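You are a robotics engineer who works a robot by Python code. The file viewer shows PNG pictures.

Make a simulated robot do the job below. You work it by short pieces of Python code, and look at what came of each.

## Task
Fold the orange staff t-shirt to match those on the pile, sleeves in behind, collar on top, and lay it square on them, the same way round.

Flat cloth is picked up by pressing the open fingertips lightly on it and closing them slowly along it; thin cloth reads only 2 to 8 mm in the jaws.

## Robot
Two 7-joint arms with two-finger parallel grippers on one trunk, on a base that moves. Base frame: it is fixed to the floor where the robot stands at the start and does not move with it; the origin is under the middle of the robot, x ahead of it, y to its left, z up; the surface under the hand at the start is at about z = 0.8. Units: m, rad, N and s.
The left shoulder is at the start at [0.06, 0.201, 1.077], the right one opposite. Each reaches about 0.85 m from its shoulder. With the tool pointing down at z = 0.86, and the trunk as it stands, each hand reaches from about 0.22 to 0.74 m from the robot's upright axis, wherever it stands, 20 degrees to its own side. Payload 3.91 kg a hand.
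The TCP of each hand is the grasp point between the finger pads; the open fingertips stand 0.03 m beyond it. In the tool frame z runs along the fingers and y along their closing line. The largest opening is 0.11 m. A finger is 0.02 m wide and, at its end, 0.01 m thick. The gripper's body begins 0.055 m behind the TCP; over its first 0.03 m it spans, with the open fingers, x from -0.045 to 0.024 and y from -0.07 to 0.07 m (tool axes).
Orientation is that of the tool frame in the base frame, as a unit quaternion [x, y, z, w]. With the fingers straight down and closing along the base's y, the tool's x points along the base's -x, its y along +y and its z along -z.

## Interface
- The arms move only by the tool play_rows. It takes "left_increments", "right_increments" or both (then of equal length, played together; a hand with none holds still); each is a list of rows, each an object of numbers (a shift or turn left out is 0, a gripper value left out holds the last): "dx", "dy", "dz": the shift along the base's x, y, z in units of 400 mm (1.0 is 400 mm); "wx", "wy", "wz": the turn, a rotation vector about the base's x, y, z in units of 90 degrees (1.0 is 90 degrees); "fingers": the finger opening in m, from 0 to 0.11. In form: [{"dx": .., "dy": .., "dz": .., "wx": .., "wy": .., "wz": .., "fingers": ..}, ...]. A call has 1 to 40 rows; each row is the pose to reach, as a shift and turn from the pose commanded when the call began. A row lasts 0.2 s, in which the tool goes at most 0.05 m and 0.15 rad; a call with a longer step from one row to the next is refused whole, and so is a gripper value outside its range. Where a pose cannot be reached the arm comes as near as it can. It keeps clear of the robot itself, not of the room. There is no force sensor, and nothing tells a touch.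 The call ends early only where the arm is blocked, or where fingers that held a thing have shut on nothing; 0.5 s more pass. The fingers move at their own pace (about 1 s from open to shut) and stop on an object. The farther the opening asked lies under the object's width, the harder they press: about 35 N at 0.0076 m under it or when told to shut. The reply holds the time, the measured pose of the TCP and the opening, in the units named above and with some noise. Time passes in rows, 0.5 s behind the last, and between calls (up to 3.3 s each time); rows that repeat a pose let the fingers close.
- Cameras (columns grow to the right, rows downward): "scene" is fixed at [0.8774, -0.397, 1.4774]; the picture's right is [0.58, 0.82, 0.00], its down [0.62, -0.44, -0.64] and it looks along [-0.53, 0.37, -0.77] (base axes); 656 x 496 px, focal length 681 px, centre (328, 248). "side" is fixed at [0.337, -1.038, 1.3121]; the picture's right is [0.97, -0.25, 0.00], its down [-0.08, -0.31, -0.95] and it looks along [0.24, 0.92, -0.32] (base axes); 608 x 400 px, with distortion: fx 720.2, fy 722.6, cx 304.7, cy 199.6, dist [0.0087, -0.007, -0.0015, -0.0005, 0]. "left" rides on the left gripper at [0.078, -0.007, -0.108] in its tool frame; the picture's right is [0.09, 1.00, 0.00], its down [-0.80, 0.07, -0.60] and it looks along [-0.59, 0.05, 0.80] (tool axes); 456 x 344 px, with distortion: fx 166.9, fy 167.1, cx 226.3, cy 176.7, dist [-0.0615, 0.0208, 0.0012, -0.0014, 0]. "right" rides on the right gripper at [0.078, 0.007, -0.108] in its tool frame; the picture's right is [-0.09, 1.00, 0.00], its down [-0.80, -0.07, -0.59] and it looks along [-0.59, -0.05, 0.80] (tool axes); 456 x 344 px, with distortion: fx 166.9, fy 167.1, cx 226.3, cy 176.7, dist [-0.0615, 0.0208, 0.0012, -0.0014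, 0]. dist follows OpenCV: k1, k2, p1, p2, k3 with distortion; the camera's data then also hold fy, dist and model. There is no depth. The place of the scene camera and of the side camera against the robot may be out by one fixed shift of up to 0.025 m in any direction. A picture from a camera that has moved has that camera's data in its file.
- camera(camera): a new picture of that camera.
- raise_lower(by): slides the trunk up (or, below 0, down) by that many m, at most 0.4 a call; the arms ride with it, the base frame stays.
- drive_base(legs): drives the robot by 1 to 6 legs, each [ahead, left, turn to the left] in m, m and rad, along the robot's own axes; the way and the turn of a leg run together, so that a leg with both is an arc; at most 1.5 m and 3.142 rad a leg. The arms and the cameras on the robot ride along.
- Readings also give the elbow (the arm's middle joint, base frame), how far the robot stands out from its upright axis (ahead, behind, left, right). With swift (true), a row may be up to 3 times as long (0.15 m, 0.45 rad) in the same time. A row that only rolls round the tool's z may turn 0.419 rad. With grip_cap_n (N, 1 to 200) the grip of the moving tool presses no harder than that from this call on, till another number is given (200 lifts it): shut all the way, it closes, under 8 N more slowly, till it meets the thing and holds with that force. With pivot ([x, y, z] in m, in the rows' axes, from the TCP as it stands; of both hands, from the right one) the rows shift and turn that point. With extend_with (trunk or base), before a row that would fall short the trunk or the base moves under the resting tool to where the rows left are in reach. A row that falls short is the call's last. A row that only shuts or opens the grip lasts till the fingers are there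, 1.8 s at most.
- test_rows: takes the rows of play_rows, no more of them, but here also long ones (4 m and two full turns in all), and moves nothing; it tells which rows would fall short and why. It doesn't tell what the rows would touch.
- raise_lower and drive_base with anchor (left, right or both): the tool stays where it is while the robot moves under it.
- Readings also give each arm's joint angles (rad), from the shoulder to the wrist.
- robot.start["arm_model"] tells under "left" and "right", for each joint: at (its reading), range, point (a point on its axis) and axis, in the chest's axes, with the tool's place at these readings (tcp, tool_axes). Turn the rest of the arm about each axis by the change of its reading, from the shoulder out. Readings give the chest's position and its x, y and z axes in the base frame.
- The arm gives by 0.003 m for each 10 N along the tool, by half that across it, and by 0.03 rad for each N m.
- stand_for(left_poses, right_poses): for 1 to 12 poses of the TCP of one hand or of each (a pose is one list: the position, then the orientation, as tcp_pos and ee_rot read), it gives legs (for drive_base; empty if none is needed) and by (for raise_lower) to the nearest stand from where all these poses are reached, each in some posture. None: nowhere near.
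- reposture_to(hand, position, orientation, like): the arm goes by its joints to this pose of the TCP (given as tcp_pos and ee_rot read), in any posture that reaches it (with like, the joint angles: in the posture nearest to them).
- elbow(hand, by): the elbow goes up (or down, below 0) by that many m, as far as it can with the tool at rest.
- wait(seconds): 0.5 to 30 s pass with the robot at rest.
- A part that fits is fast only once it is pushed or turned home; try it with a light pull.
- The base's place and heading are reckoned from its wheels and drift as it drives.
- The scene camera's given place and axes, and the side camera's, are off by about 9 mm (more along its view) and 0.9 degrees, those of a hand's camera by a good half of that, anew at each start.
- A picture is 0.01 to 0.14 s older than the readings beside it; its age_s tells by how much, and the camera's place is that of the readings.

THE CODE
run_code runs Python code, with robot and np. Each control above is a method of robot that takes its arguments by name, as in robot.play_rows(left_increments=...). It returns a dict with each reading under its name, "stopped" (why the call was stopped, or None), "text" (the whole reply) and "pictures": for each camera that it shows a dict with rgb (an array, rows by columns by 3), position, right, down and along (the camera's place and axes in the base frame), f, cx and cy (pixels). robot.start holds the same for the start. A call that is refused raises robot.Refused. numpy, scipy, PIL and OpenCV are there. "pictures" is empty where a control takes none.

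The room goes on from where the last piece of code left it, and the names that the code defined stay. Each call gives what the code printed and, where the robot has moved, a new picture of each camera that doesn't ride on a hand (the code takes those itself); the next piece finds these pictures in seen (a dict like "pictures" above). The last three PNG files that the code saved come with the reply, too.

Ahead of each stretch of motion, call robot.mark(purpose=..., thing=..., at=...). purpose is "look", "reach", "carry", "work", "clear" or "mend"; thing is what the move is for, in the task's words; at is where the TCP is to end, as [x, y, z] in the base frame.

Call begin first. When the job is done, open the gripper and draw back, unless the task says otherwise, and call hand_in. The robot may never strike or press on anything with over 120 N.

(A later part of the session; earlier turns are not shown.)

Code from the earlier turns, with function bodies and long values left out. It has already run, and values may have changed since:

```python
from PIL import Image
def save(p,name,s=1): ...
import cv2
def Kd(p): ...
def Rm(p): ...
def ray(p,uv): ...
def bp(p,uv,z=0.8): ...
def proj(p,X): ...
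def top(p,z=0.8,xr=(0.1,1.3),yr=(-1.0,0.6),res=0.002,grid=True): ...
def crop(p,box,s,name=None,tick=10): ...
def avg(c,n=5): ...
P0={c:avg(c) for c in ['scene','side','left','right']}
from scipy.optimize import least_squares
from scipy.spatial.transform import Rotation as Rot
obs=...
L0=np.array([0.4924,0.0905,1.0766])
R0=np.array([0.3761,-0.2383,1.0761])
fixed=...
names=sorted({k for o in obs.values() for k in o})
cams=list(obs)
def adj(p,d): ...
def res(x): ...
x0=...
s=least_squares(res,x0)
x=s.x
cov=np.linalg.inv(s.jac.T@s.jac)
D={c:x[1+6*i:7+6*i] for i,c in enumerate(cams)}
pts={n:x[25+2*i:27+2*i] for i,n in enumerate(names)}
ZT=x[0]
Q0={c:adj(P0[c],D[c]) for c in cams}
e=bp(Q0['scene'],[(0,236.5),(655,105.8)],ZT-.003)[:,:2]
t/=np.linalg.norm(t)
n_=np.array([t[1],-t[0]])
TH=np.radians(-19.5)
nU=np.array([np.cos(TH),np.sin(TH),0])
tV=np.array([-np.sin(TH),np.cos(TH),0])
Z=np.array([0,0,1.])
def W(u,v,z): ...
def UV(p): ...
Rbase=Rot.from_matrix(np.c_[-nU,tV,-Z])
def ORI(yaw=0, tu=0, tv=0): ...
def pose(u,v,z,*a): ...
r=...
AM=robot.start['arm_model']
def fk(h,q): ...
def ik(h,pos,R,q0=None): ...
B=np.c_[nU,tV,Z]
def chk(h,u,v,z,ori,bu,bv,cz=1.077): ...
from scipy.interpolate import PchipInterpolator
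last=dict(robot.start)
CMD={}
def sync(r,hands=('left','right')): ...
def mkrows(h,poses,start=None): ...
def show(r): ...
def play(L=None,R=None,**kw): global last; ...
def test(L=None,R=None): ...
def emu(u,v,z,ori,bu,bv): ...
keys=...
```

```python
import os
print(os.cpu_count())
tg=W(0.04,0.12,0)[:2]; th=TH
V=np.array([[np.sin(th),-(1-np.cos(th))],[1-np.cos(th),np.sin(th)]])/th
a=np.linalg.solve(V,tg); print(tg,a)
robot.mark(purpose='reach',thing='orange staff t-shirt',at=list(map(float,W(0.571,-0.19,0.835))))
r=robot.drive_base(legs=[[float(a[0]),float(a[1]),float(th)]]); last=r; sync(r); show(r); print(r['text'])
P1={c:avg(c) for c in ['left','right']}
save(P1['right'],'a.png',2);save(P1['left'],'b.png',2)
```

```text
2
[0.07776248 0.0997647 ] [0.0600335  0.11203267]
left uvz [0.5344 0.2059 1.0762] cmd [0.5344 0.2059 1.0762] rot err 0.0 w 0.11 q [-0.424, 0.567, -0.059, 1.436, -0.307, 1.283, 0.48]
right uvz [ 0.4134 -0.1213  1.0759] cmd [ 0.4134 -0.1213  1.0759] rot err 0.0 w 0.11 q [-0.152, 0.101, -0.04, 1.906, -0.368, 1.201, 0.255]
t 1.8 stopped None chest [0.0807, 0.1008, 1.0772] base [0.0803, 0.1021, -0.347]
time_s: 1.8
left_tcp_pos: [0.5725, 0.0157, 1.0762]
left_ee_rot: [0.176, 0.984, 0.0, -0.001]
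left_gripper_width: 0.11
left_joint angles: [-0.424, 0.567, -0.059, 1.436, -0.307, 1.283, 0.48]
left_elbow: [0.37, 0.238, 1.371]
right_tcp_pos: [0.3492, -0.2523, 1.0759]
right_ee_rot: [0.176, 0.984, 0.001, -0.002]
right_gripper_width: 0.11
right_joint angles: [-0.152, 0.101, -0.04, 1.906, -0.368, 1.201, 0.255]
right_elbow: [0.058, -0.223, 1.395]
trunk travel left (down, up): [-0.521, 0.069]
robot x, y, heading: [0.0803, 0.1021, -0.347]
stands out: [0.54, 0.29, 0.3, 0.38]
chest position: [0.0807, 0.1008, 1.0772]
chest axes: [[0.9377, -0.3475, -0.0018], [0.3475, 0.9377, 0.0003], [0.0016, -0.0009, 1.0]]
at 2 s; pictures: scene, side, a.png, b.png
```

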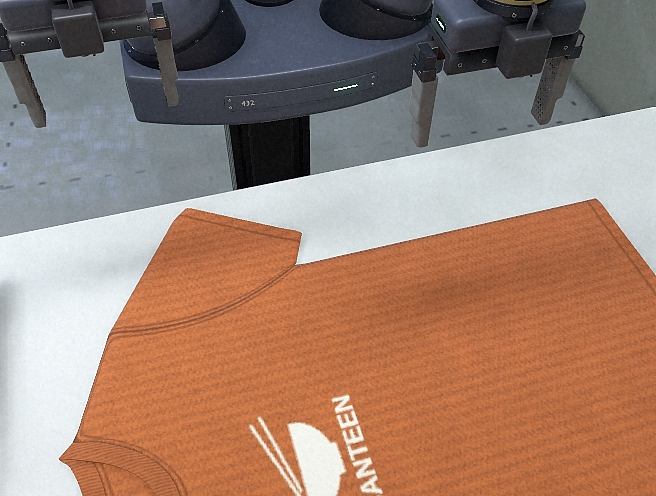

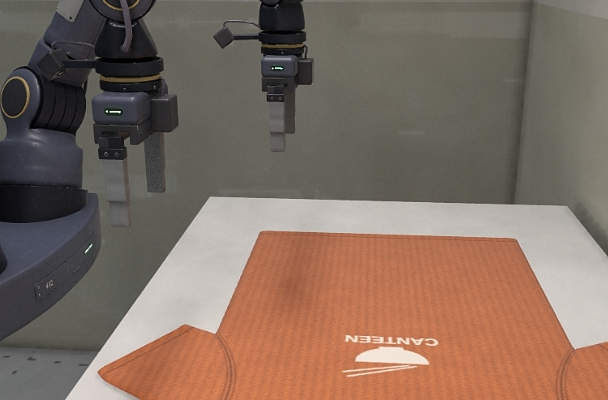

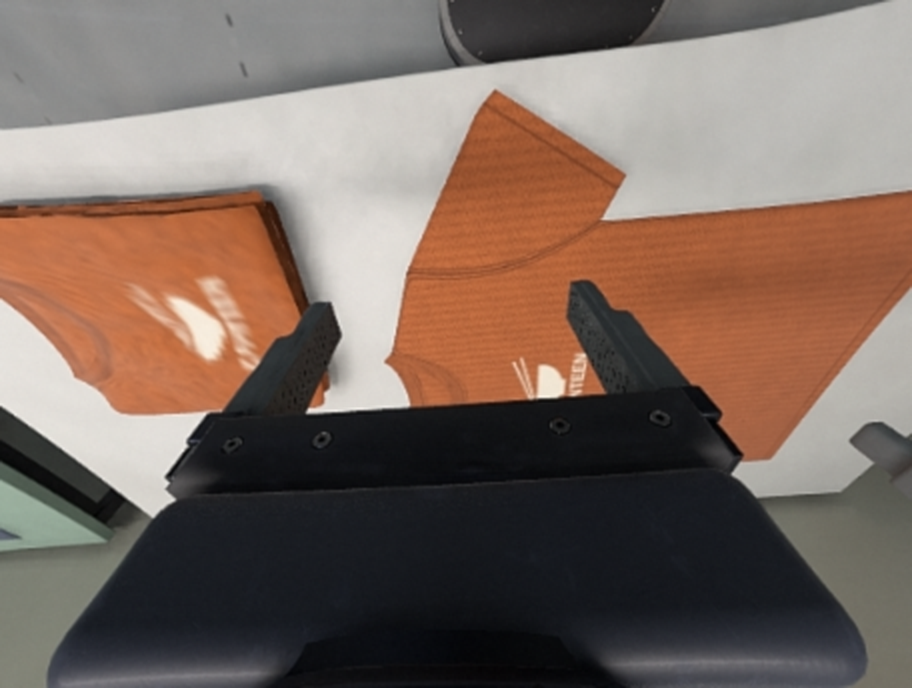

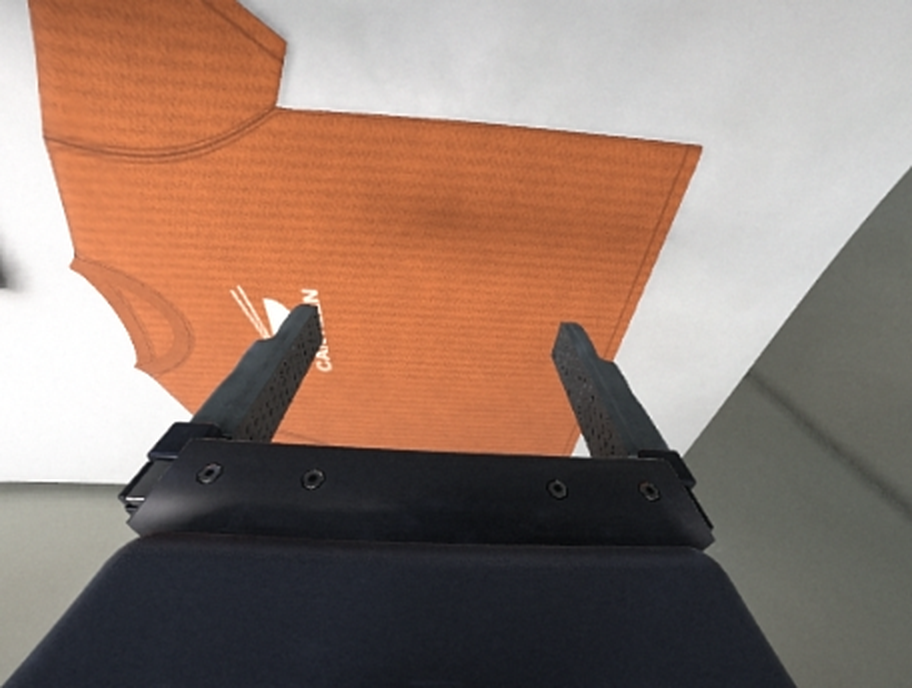

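```python
def topuv(p,z=0.805,ur=(0.25,1.15),vr=(-0.8,0.7),res=0.0015,grid=0.1):
    us=np.arange(ur[1],ur[0],-res); vs=np.arange(vr[1],vr[0],-res)
    Vv,Uu=np.meshgrid(vs,us)
    X=Uu.reshape(-1,1)*nU+Vv.reshape(-1,1)*tV+z*Z
    uv=proj(p,X).astype(np.float32)
    im=np.ascontiguousarray(cv2.remap(p['rgb'],uv[:,0].reshape(Uu.shape),uv[:,1].reshape(Uu.shape),cv2.INTER_CUBIC))
    if grid:
        ov=im.copy()
        for x in np.arange(np.ceil(ur[0]/grid)*grid,ur[1],grid):
            r=int(round((ur[1]-x)/res)); cv2.line(ov,(0,r),(im.shape[1],r),(0,200,255),1); cv2.putText(im,'%.2f'%x,(2,r-2),0,0.4,(0,255,0),1);cv2.putText(ov,'%.2f'%x,(2,r-2),0,0.4,(0,255,0),1)
        for y in np.arange(np.ceil(vr[0]/grid)*grid,vr[1],grid):
            c=int(round((vr[1]-y)/res)); cv2.line(ov,(c,0),(c,im.shape[0]),(0,200,255),1); cv2.putText(im,'%.2f'%y,(c+2,12),0,0.4,(0,255,0),1); cv2.putText(ov,'%.2f'%y,(c+2,12),0,0.4,(0,255,0),1)
        im=cv2.addWeighted(im,0.55,ov,0.45,0)
    return im
Q1={c:adj(P1[c],D[c]) for c in P1}
Image.fromarray(np.vstack([topuv(Q1['left']),topuv(Q1['right'])])).save('a.png')
crop(P1['right'],(0,80,200,230),6,'b.png')
Image.fromarray(np.hstack([topuv(q,0.86,(0.33,0.73),(-0.75,-0.25),0.0008,0.05) for q in (Q0['right'],Q1['right'])])).save('c.png')
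```

```text
at 2 s; pictures: a.png, b.png, c.png
```

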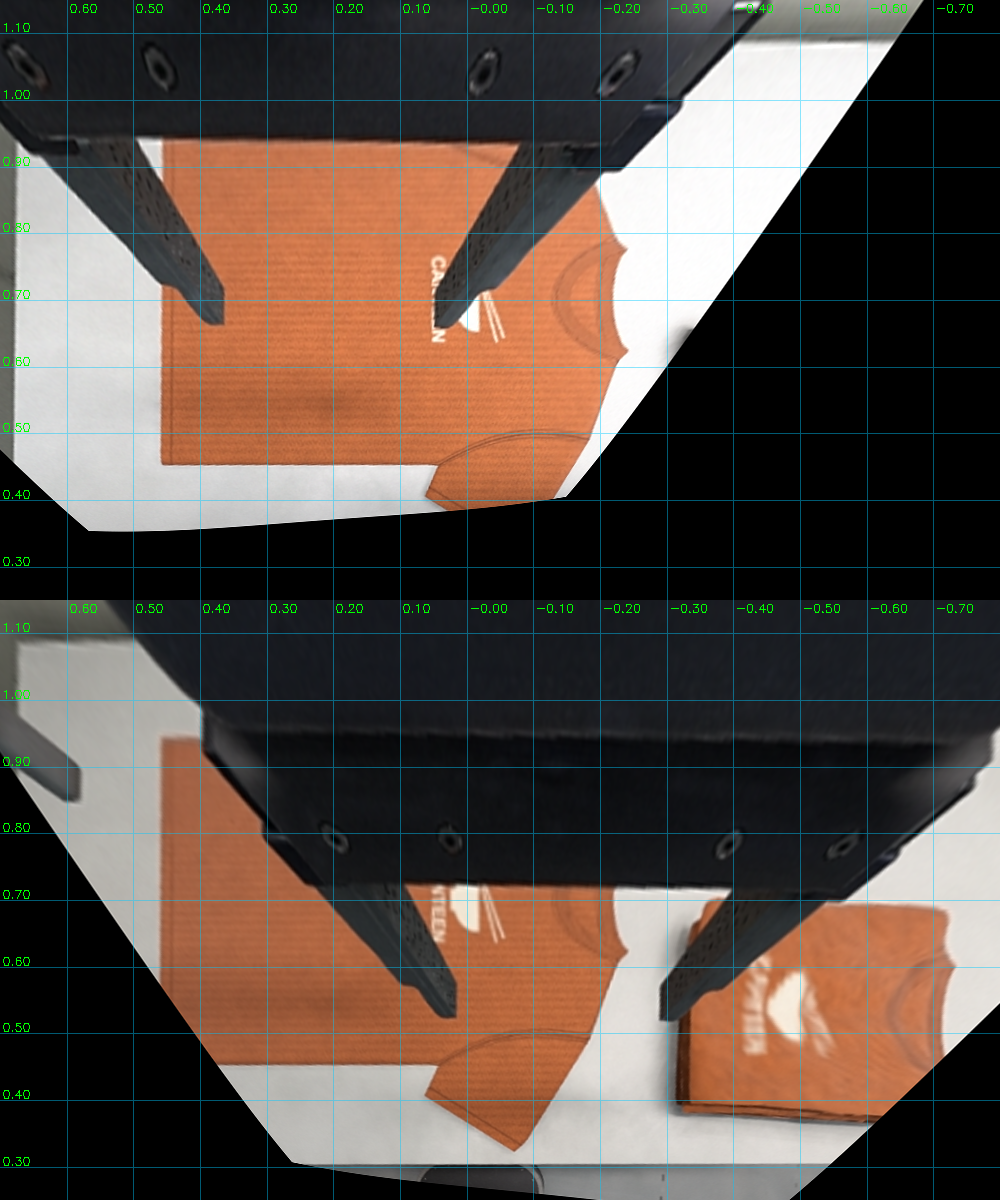

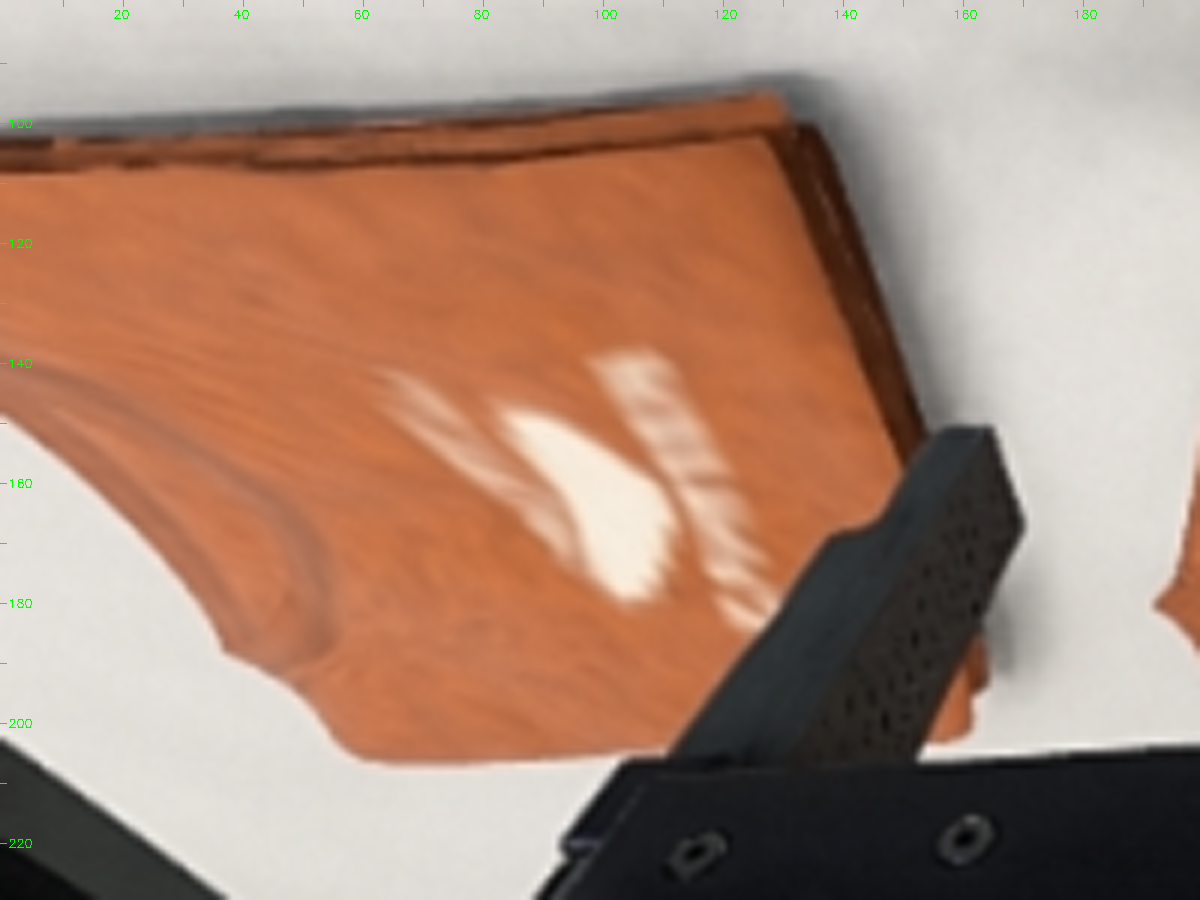

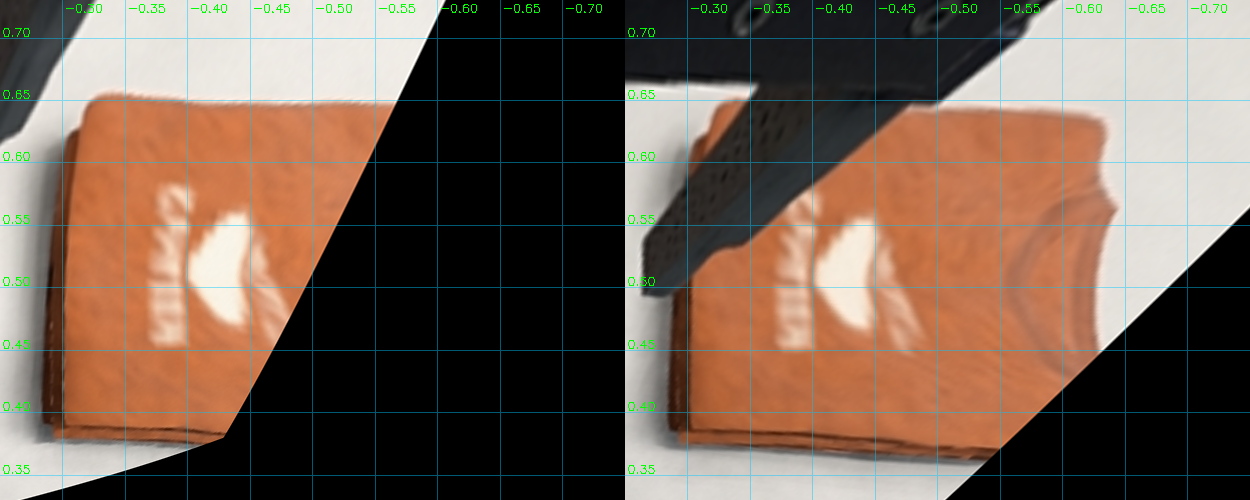

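```python
def state(h):
    # present commanded pose as (u,v,z,yaw,tu,tv)
    p,R=CMD[h]
    s=least_squares(lambda a:(ORI(*a)*R.inv()).as_rotvec(),ST.get(h,np.zeros(6))[3:6])
    return np.r_[UV(p),s.x]
ST={}
def ease(n,a=True,b=True):
    s=np.arange(1,n+1)/n
    if a and b: return 0.5*s+0.5*(0.5-0.5*np.cos(np.pi*s))
    if a: return 0.5*s+0.5*(1-np.cos(np.pi*s/2))
    if b: return 0.5*s+0.5*np.sin(np.pi*s/2)
    return s
def path(h,wps,n,f0=None,ts=None,es=None):
    # wps: list of (u,v,z,yaw,tu,tv,f); smooth path through them in n rows
    s0=state(h); f0=FING[h] if f0 is None else f0
    A=np.array([np.r_[s0,f0]]+[np.array(w,float) for w in wps])
    if ts is None:
        d=np.linalg.norm(np.diff(A[:,:3],axis=0),axis=1)+1e-4; ts=np.r_[0,np.cumsum(d)]/d.sum()
    else: ts=np.r_[0,ts]
    X=PchipInterpolator(ts,A)(ease(n) if es is None else es)
    return X
def topose(X): return [(W(*x[:3]),ORI(*x[3:6]),float(np.clip(x[6],0,0.11))) for x in X]
FING={'left':0.11,'right':0.11}
def steps(h,X):
    ps=[CMD[h]+(None,)]+topose(X)
    return max(np.linalg.norm(a[0]-b[0]) for a,b in zip(ps,ps[1:])).round(4),round(max((a[1]*b[1].inv()).magnitude() for a,b in zip(ps,ps[1:])),3)
def go(XL=None,XR=None,dry=False,**kw):
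    for h,X in(('left',XL),('right',XR)):
        if X is not None: print(h,'max step',steps(h,X))
    L=topose(XL) if XL is not None else None; R=topose(XR) if XR is not None else None
    if dry: return test(L,R)
    r=play(L,R,**kw)
    for h,X in(('left',XL),('right',XR)):
        if X is not None: ST[h]=X[-1][:6]; FING[h]=X[-1][6]
    return r
def hand(n=3):
    return {c:adj(avg(c,n),D[c]) for c in('left','right')}
robot.mark(purpose='reach',thing='orange staff t-shirt',at=list(map(float,W(0.566,-0.178,0.835))))
XL=path('left',[(0.558,0.375,0.99,-55,0,0,0.075)],9)
XR=path('right',[(0.53,-0.165,0.99,-55,0,0,0.075)],9)
go(XL,XR)
Q2=hand()
save(Q2['right'],'a.png',2)
Image.fromarray(np.vstack([topuv(Q2['left']),topuv(Q2['right'])])).save('b.png')
Image.fromarray(np.hstack([topuv(q,0.86,(0.33,0.73),(-0.75,-0.25),0.0008,0.05) for q in (Q2['right'],Q1['right'])])).save('c.png')
```

```text
left max step (np.float64(0.0272), 0.135)
right max step (np.float64(0.0215), 0.135)
left uvz [0.5564 0.375  0.9908] cmd [0.558 0.375 0.99 ] rot err 0.21 w 0.0741 q [0.066, 0.56, 0.051, 1.527, -0.428, 1.087, -0.764]
right uvz [ 0.5288 -0.1649  0.9906] cmd [ 0.53  -0.165  0.99 ] rot err 0.36 w 0.0741 q [-0.091, 0.506, -0.23, 1.606, -0.283, 1.012, 0.983]
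t 5.3 stopped None chest [0.081, 0.101, 1.0772] base [0.0802, 0.1021, -0.347]
at 5 s; pictures: scene, side, a.png, b.png, c.png
```

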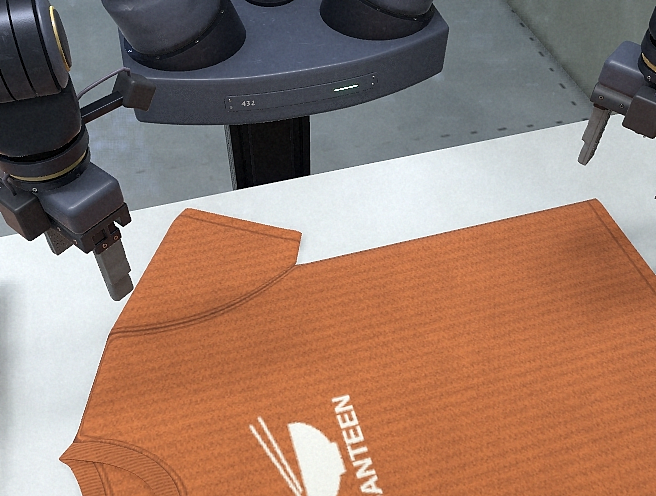

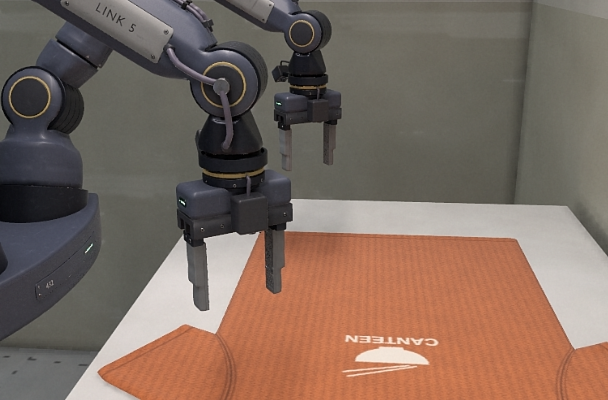

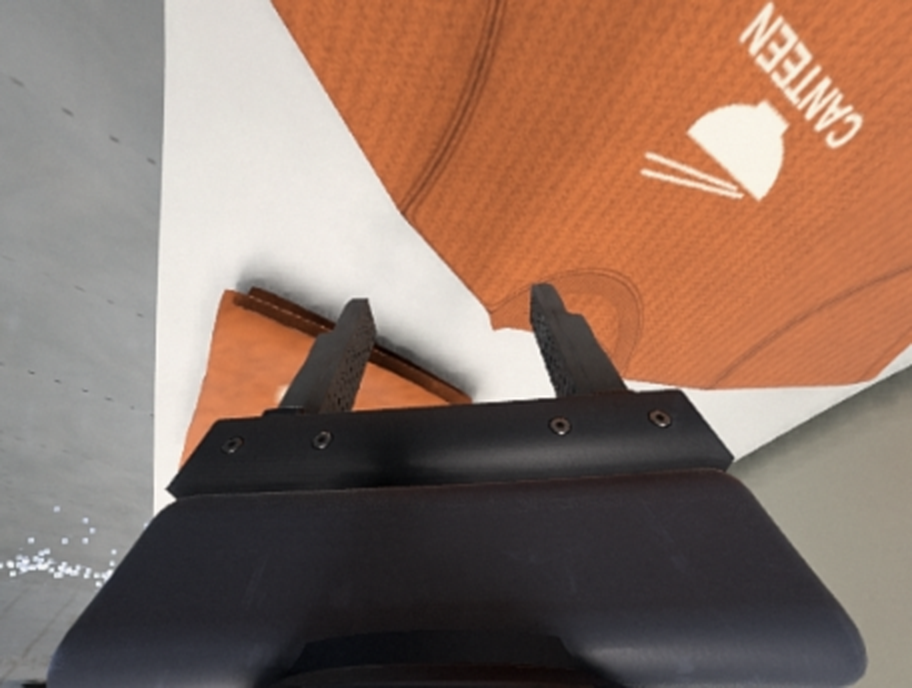

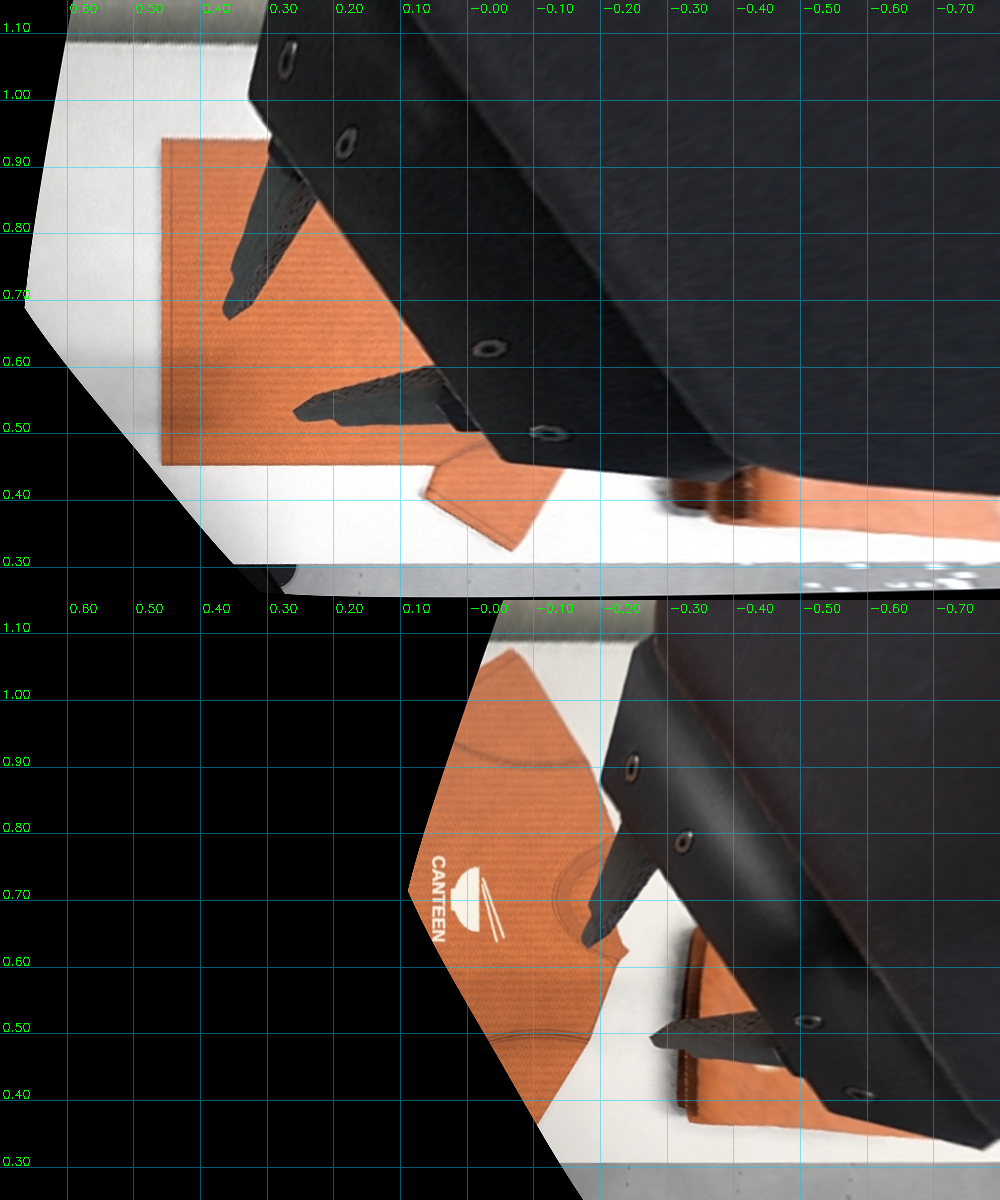

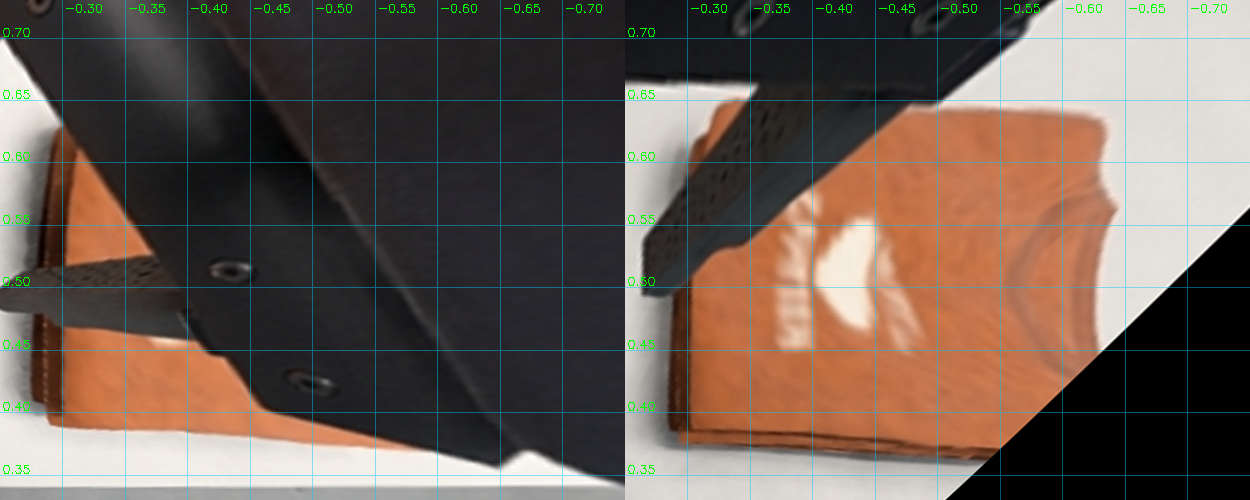

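```python
XL=path('left',[(0.564,0.428,0.885,-88,0,0,0.06),(0.564,0.431,0.838,-90,0,0,0.06)],10,ts=[0.65,1])
XR=path('right',[(0.563,-0.177,0.885,-88,0,0,0.06),(0.564,-0.178,0.838,-90,0,0,0.06)],10,ts=[0.65,1])
go(XL,XR)
Q3=hand()
Image.fromarray(np.hstack([Q3['left']['rgb'],Q3['right']['rgb']])).resize((1596,602),Image.LANCZOS).save('a.png')
Image.fromarray(np.hstack([topuv(Q3['left'],0.805,(0.42,0.72),(0.3,0.55),0.0005,0.05),topuv(Q3['right'],0.805,(0.42,0.72),(-0.3,-0.05),0.0005,0.05)])).save('b.png')
```

```text
left max step (np.float64(0.0221), 0.121)
right max step (np.float64(0.0206), 0.121)
left uvz [0.5623 0.4313 0.8382] cmd [0.564 0.431 0.838] rot err 0.38 w 0.0601 q [0.314, 0.831, 0.091, 1.525, -0.595, 0.787, -1.381]
right uvz [ 0.5628 -0.1771  0.8388] cmd [ 0.564 -0.178  0.838] rot err 0.51 w 0.0601 q [-0.024, 0.885, -0.349, 1.506, -0.122, 0.716, 1.447]
t 7.8 stopped None chest [0.0815, 0.101, 1.0772] base [0.0802, 0.1021, -0.347]
at 8 s; pictures: scene, side, a.png, b.png
```

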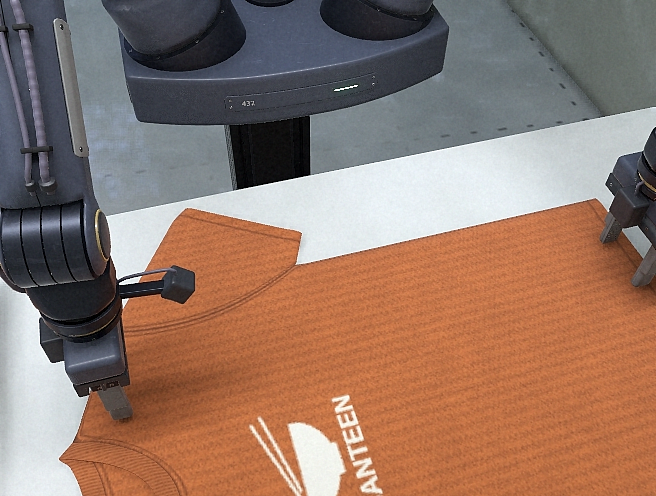

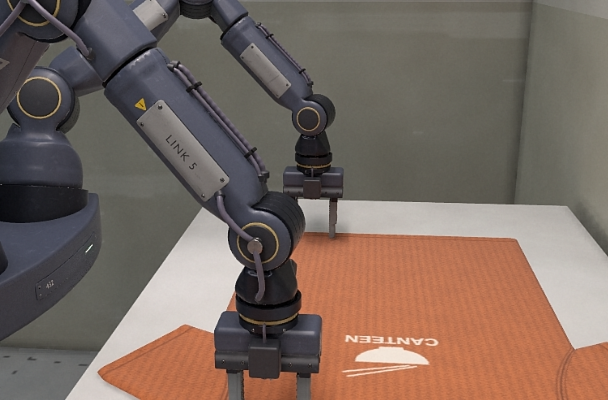

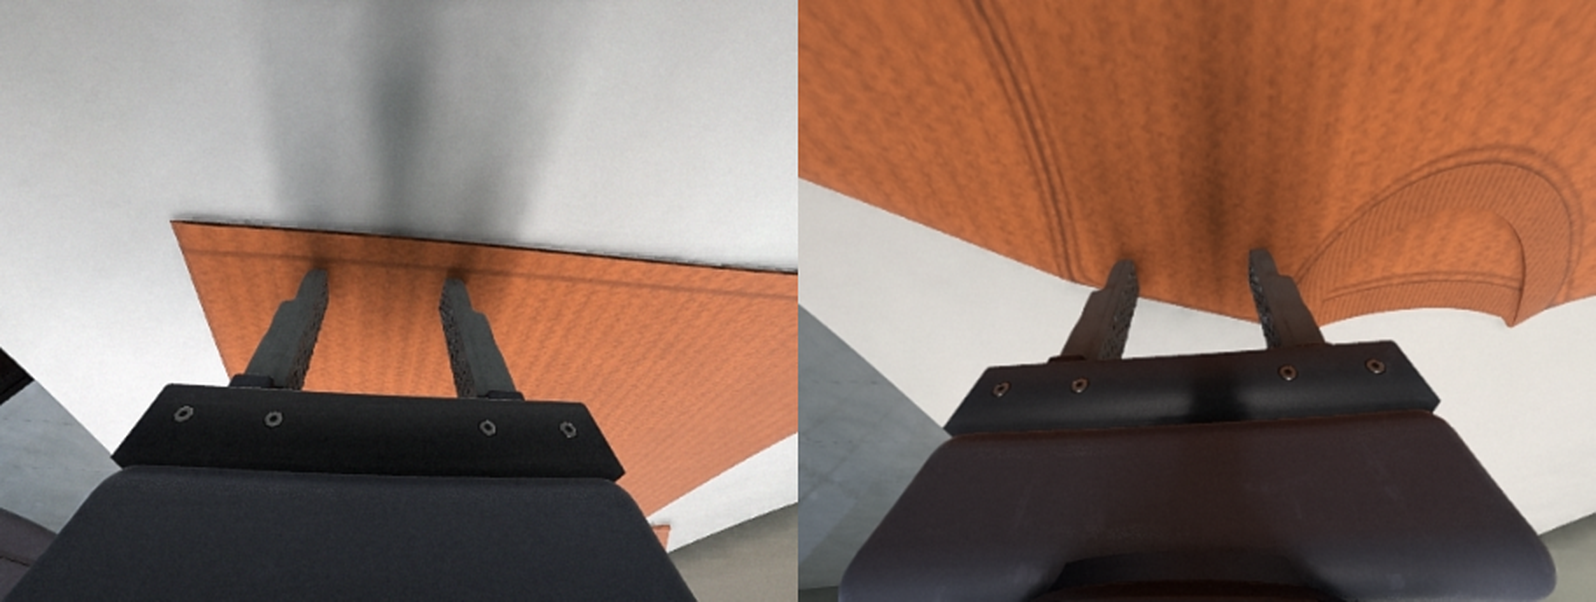

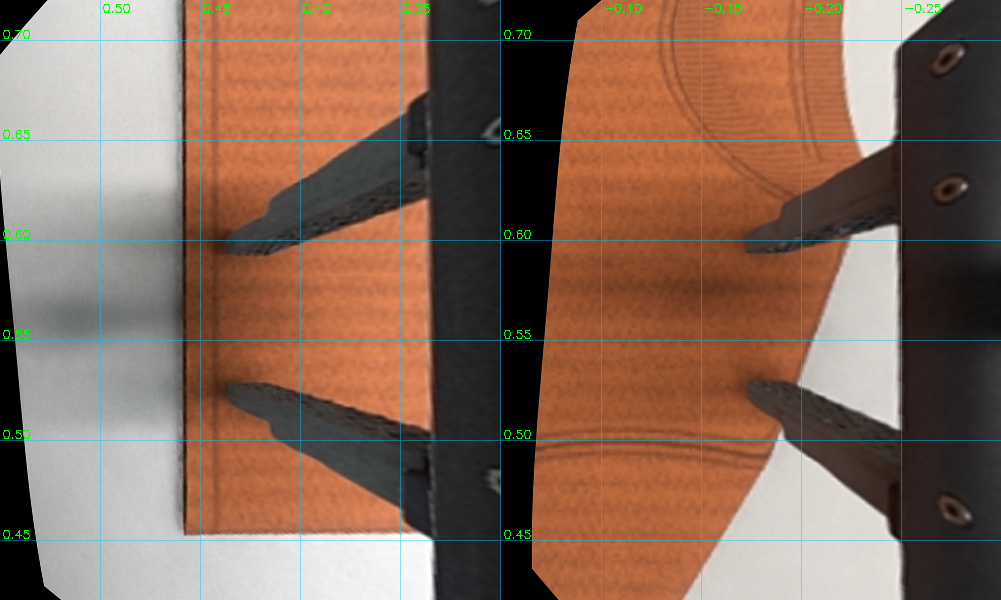

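```python
XL=path('left',[(0.565,0.431,0.831,-90,0,0,0.06)],3)
XR=path('right',[(0.565,-0.178,0.831,-90,0,0,0.06)],3)
go(XL,XR)
def both(name='a.png',n=2):
    Q=hand(n); Image.fromarray(np.hstack([Q['left']['rgb'],Q['right']['rgb']])).resize((1596,602),Image.LANCZOS).save(name); return Q
Q4=both()
```

```text
left max step (np.float64(0.0029), 0.0)
right max step (np.float64(0.0029), 0.0)
left uvz [0.5635 0.4314 0.8327] cmd [0.565 0.431 0.831] rot err 0.29 w 0.0601 q [0.318, 0.845, 0.091, 1.517, -0.6, 0.78, -1.388]
right uvz [ 0.5635 -0.1775  0.8325] cmd [ 0.565 -0.178  0.831] rot err 0.37 w 0.0601 q [-0.019, 0.901, -0.349, 1.501, -0.119, 0.705, 1.452]
t 9.0 stopped None chest [0.0814, 0.1011, 1.0773] base [0.0802, 0.1021, -0.347]
at 9 s; pictures: scene, side, a.png
```

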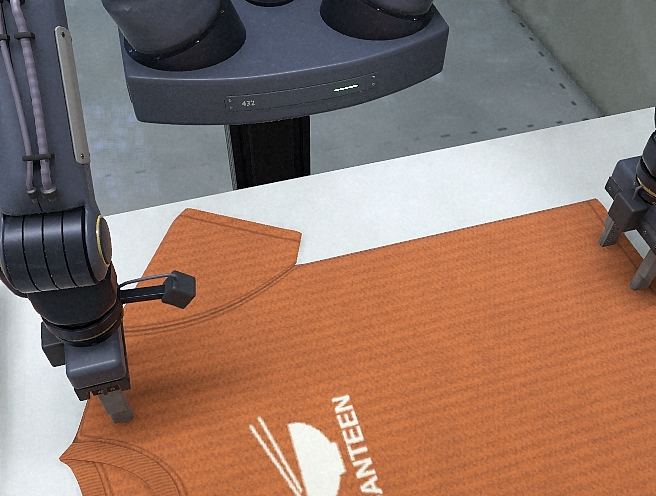

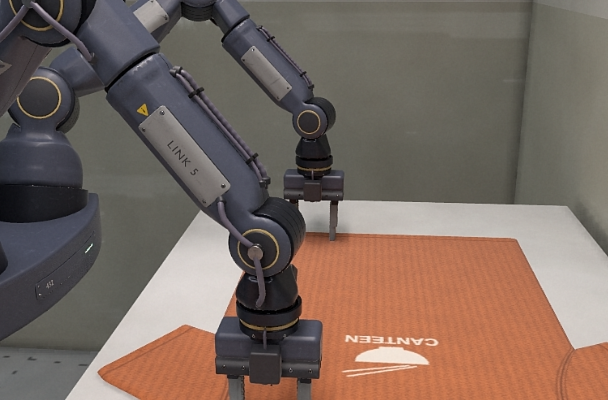

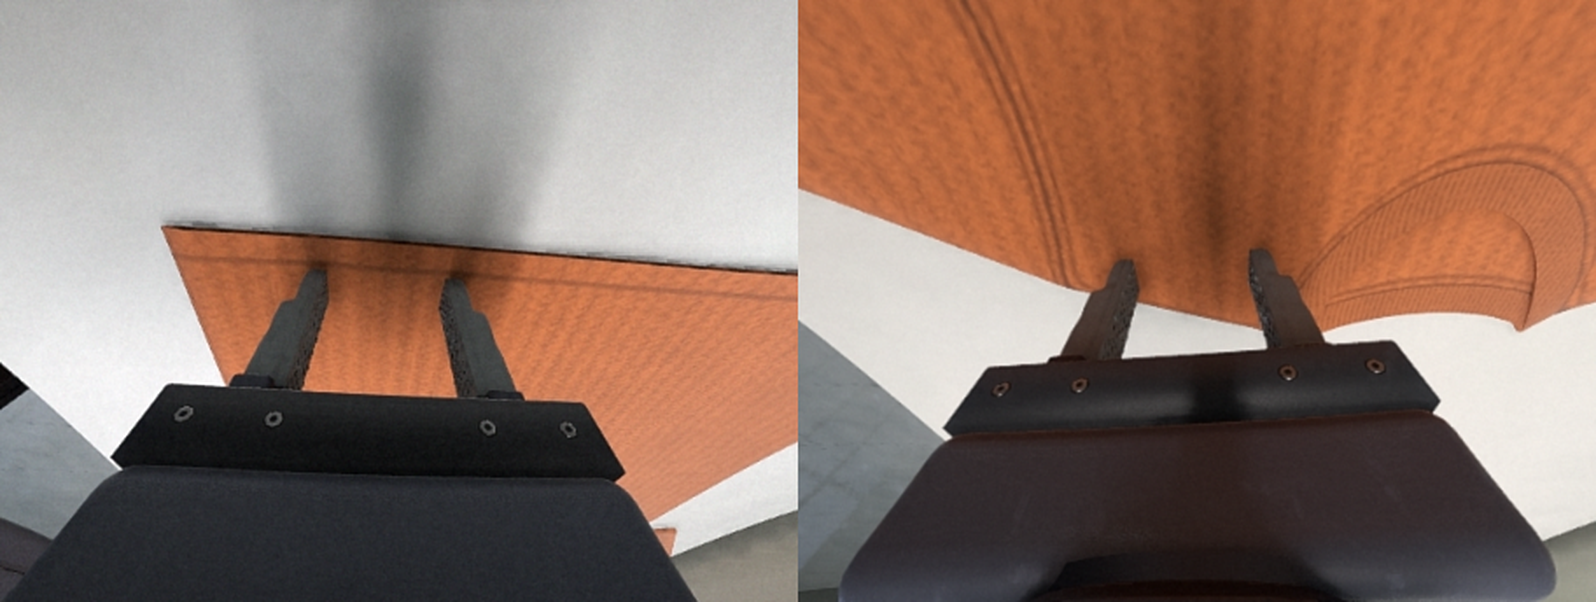

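```python
def pinch(h,z,fs):
    s=state(h); return np.array([np.r_[s[:2],z,s[3:],f] for f in fs])
fs=[0.06,0.054,0.048,0.042,0.036,0.030,0.024,0.018,0.012,0.0,0.0]
robot.mark(purpose='work',thing='orange staff t-shirt',at=list(map(float,W(0.565,-0.178,0.829))))
go(pinch('left',0.829,fs),pinch('right',0.829,fs))
Q5=both()
```

```text
left max step (np.float64(0.002), 0.0)
right max step (np.float64(0.002), 0.0)
left uvz [0.5641 0.4311 0.8324] cmd [0.565 0.431 0.829] rot err 0.23 w 0.0062 q [0.321, 0.846, 0.093, 1.515, -0.597, 0.775, -1.389]
right uvz [ 0.5643 -0.1774  0.8321] cmd [ 0.565 -0.178  0.829] rot err 0.41 w 0.004 q [-0.016, 0.901, -0.347, 1.501, -0.115, 0.696, 1.449]
t 13.2 stopped None chest [0.0809, 0.1012, 1.0773] base [0.0802, 0.1021, -0.347]
at 13 s; pictures: scene, side, a.png
```

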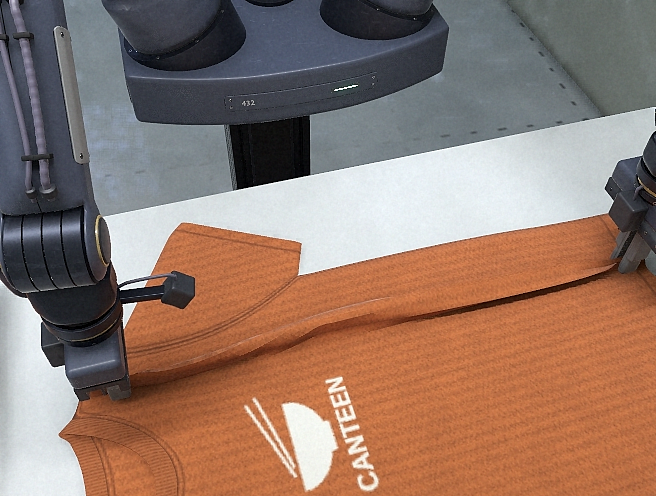

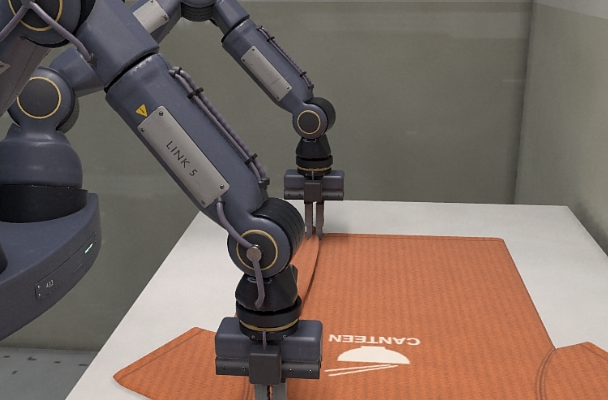

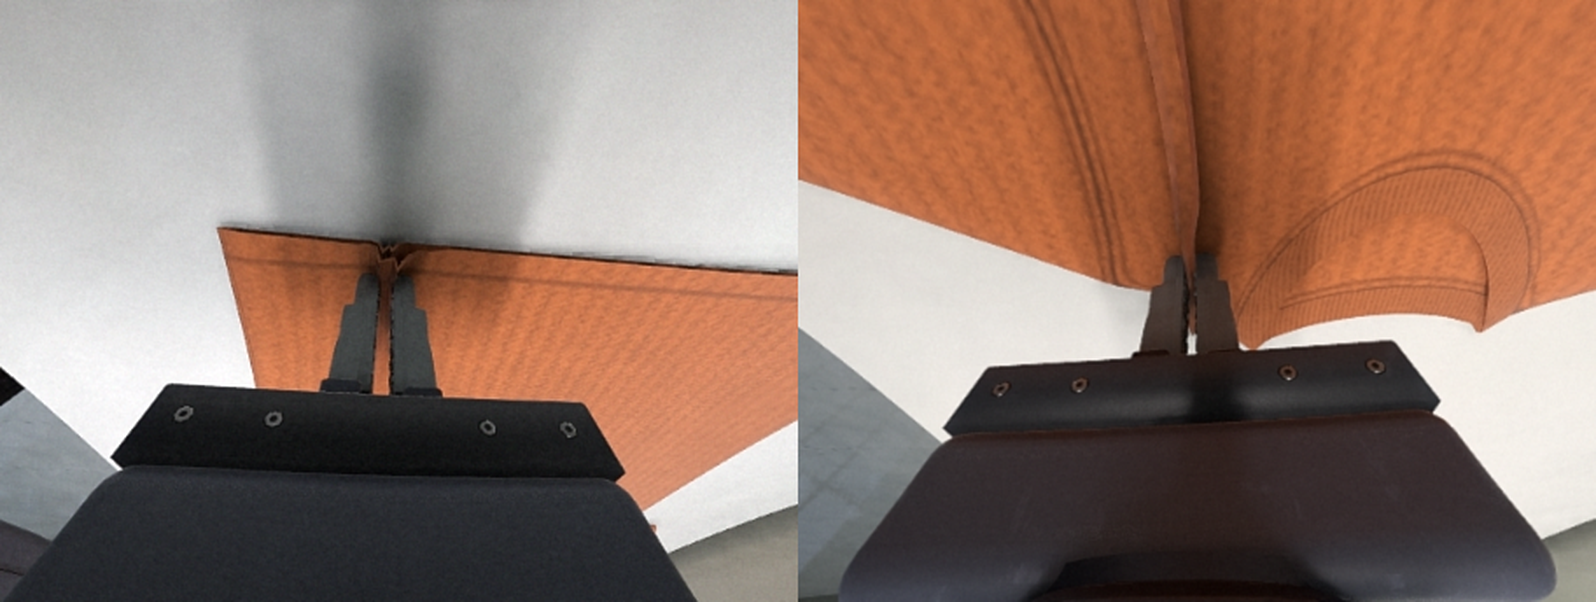

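```python
robot.mark(purpose='work',thing='orange staff t-shirt, near side and sleeve',at=list(map(float,W(0.625,-0.18,1.085))))
XL=path('left',[(0.575,0.432,0.90,-90,3,0,0),(0.625,0.433,1.085,-90,12,0,0)],13)
XR=path('right',[(0.575,-0.179,0.90,-90,3,0,0),(0.625,-0.180,1.085,-90,12,0,0)],13)
go(XL,XR)
Q6=both()
```

```text
left max step (np.float64(0.026), 0.021)
right max step (np.float64(0.026), 0.021)
left uvz [0.6235 0.4328 1.086 ] cmd [0.625 0.433 1.085] rot err 0.15 w 0.0053 q [0.213, 0.524, 0.216, 1.234, -0.48, 1.192, -1.494]
right uvz [ 0.6239 -0.1794  1.0858] cmd [ 0.625 -0.18   1.085] rot err 0.3 w 0.004 q [-0.175, 0.567, -0.346, 1.211, -0.145, 1.143, 1.466]
t 16.3 stopped None chest [0.0815, 0.1009, 1.0771] base [0.0802, 0.1021, -0.347]
at 17 s; pictures: scene, side, a.png
```

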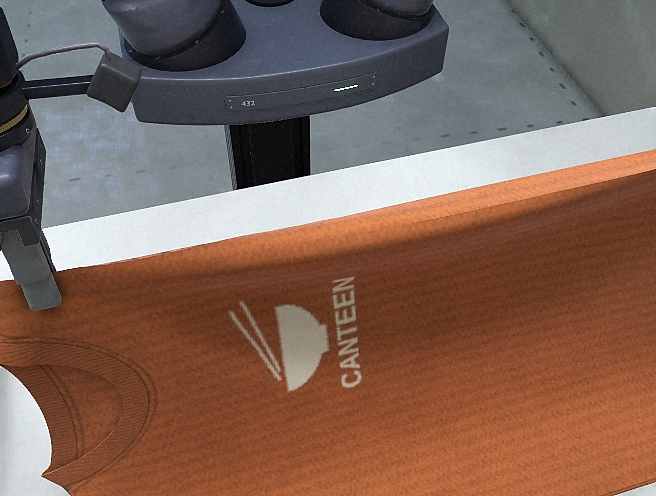

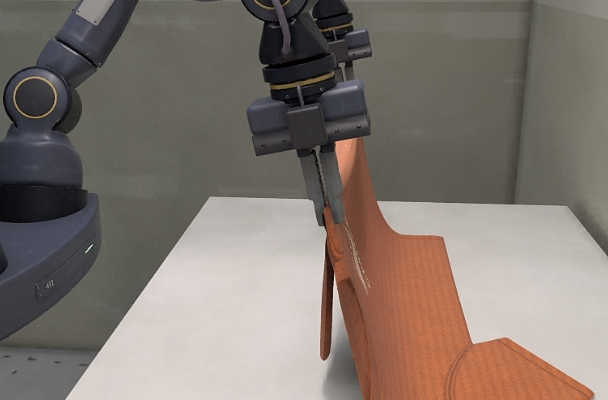

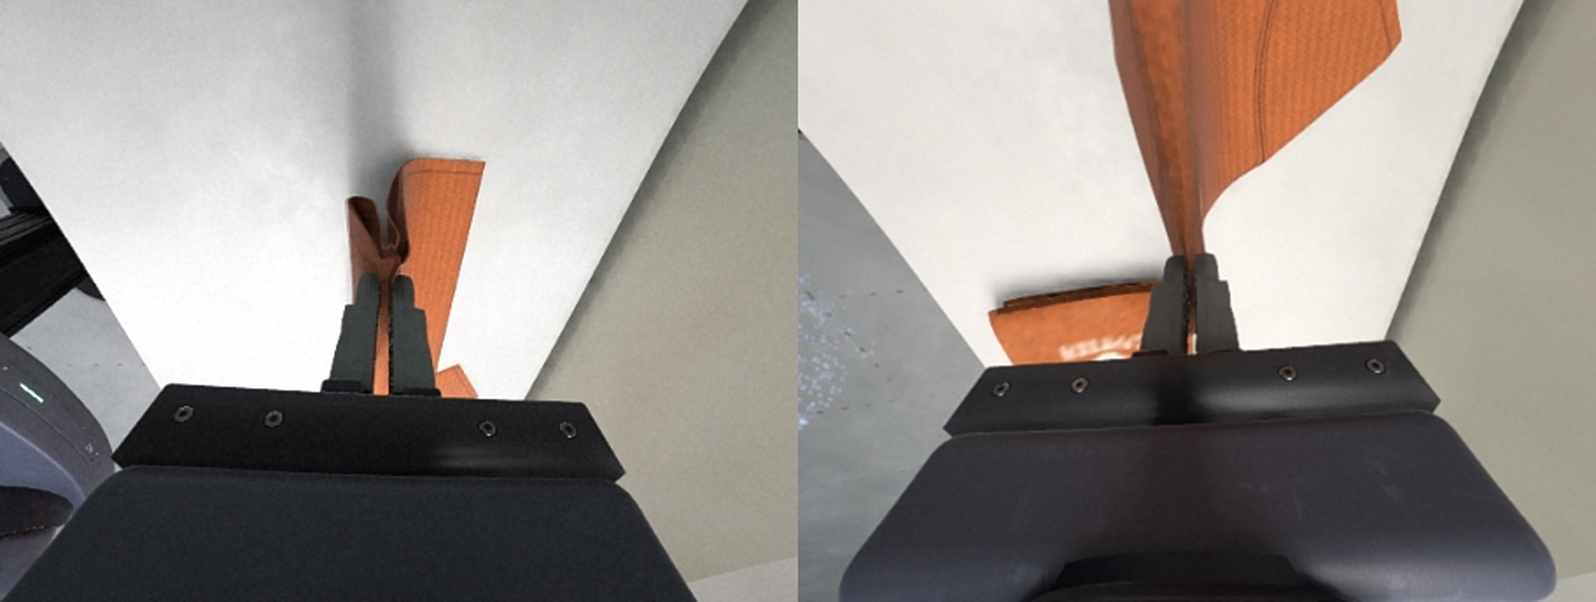

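```python
ZTAB=0.802
def tipwp(u,v,h,yaw,tu,tv,f):
    zax=ORI(yaw,tu,tv).as_matrix()[:,2]
    return np.r_[UV(W(u,v,ZTAB+h)-0.03*zax),yaw,tu,tv,f]
wp=[(0.612,0.21,14),(0.53,0.122,20)]
XL=path('left',[tipwp(u,0.433,h,-90,tu,0,0) for u,h,tu in wp],10)
XR=path('right',[tipwp(u,-0.180,h,-90,tu,0,0) for u,h,tu in wp],10)
go(XL,XR)
Q7=both()
```

```text
left max step (np.float64(0.0217), 0.018)
right max step (np.float64(0.0217), 0.018)
left uvz [0.5183 0.433  0.9525] cmd [0.5197 0.433  0.9522] rot err 0.08 w 0.0053 q [0.326, 0.37, 0.101, 1.944, -0.635, 0.471, -1.337]
right uvz [ 0.5179 -0.179   0.9536] cmd [ 0.5197 -0.18    0.9522] rot err 0.41 w 0.004 q [-0.161, 0.422, -0.421, 1.936, -0.222, 0.408, 1.487]
t 19.4 stopped None chest [0.0807, 0.1013, 1.0771] base [0.0802, 0.1021, -0.347]
at 20 s; pictures: scene, side, a.png
```

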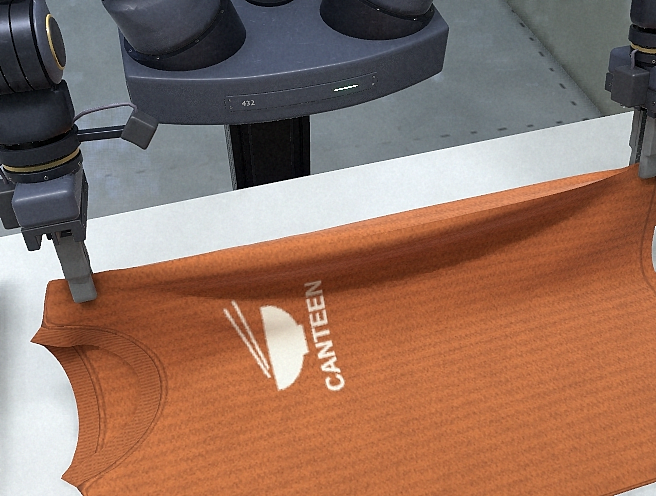

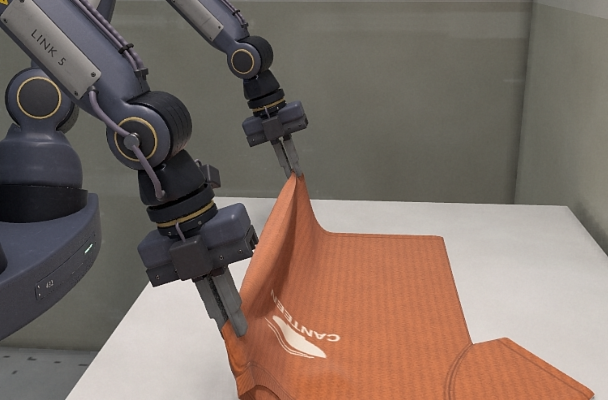

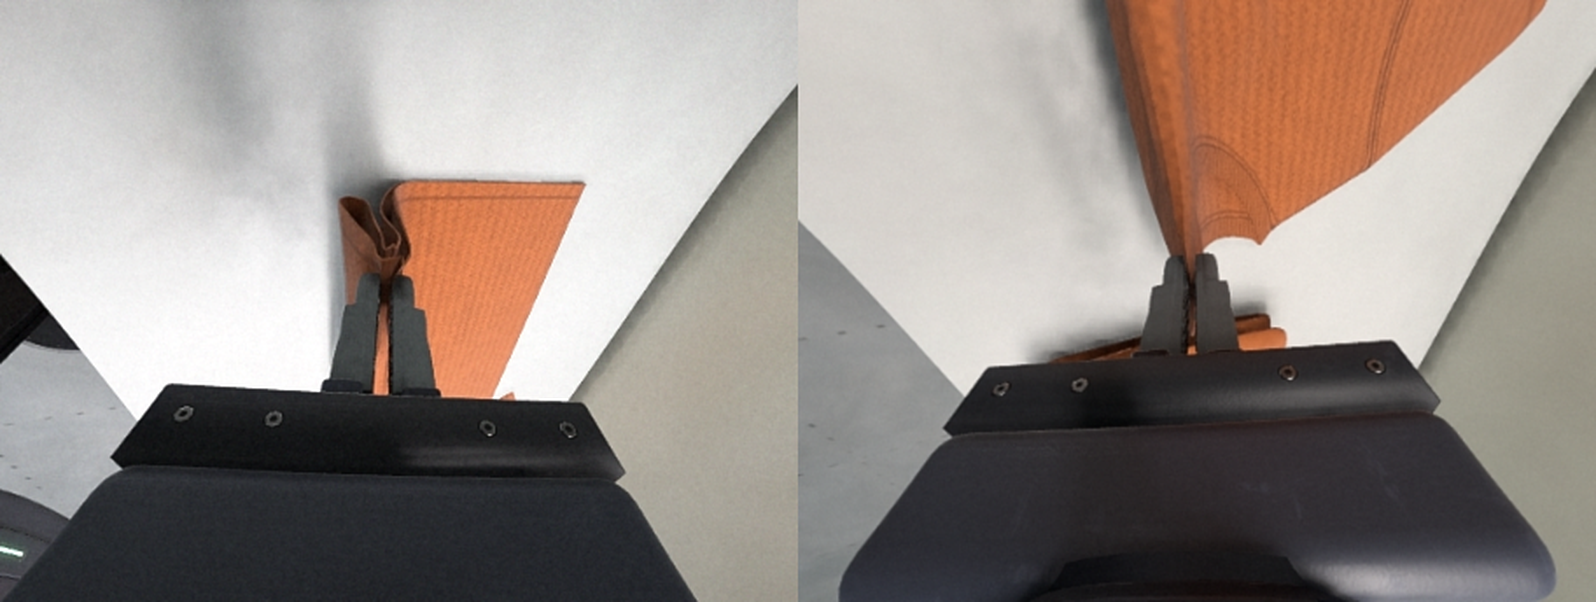

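```python
Q7=hand(5)
crop(Q7['left'],(170,85,290,195),8,'a.png')
crop(Q7['right'],(140,0,300,170),6,'b.png')
```

```text
at 20 s; pictures: a.png, b.png
```

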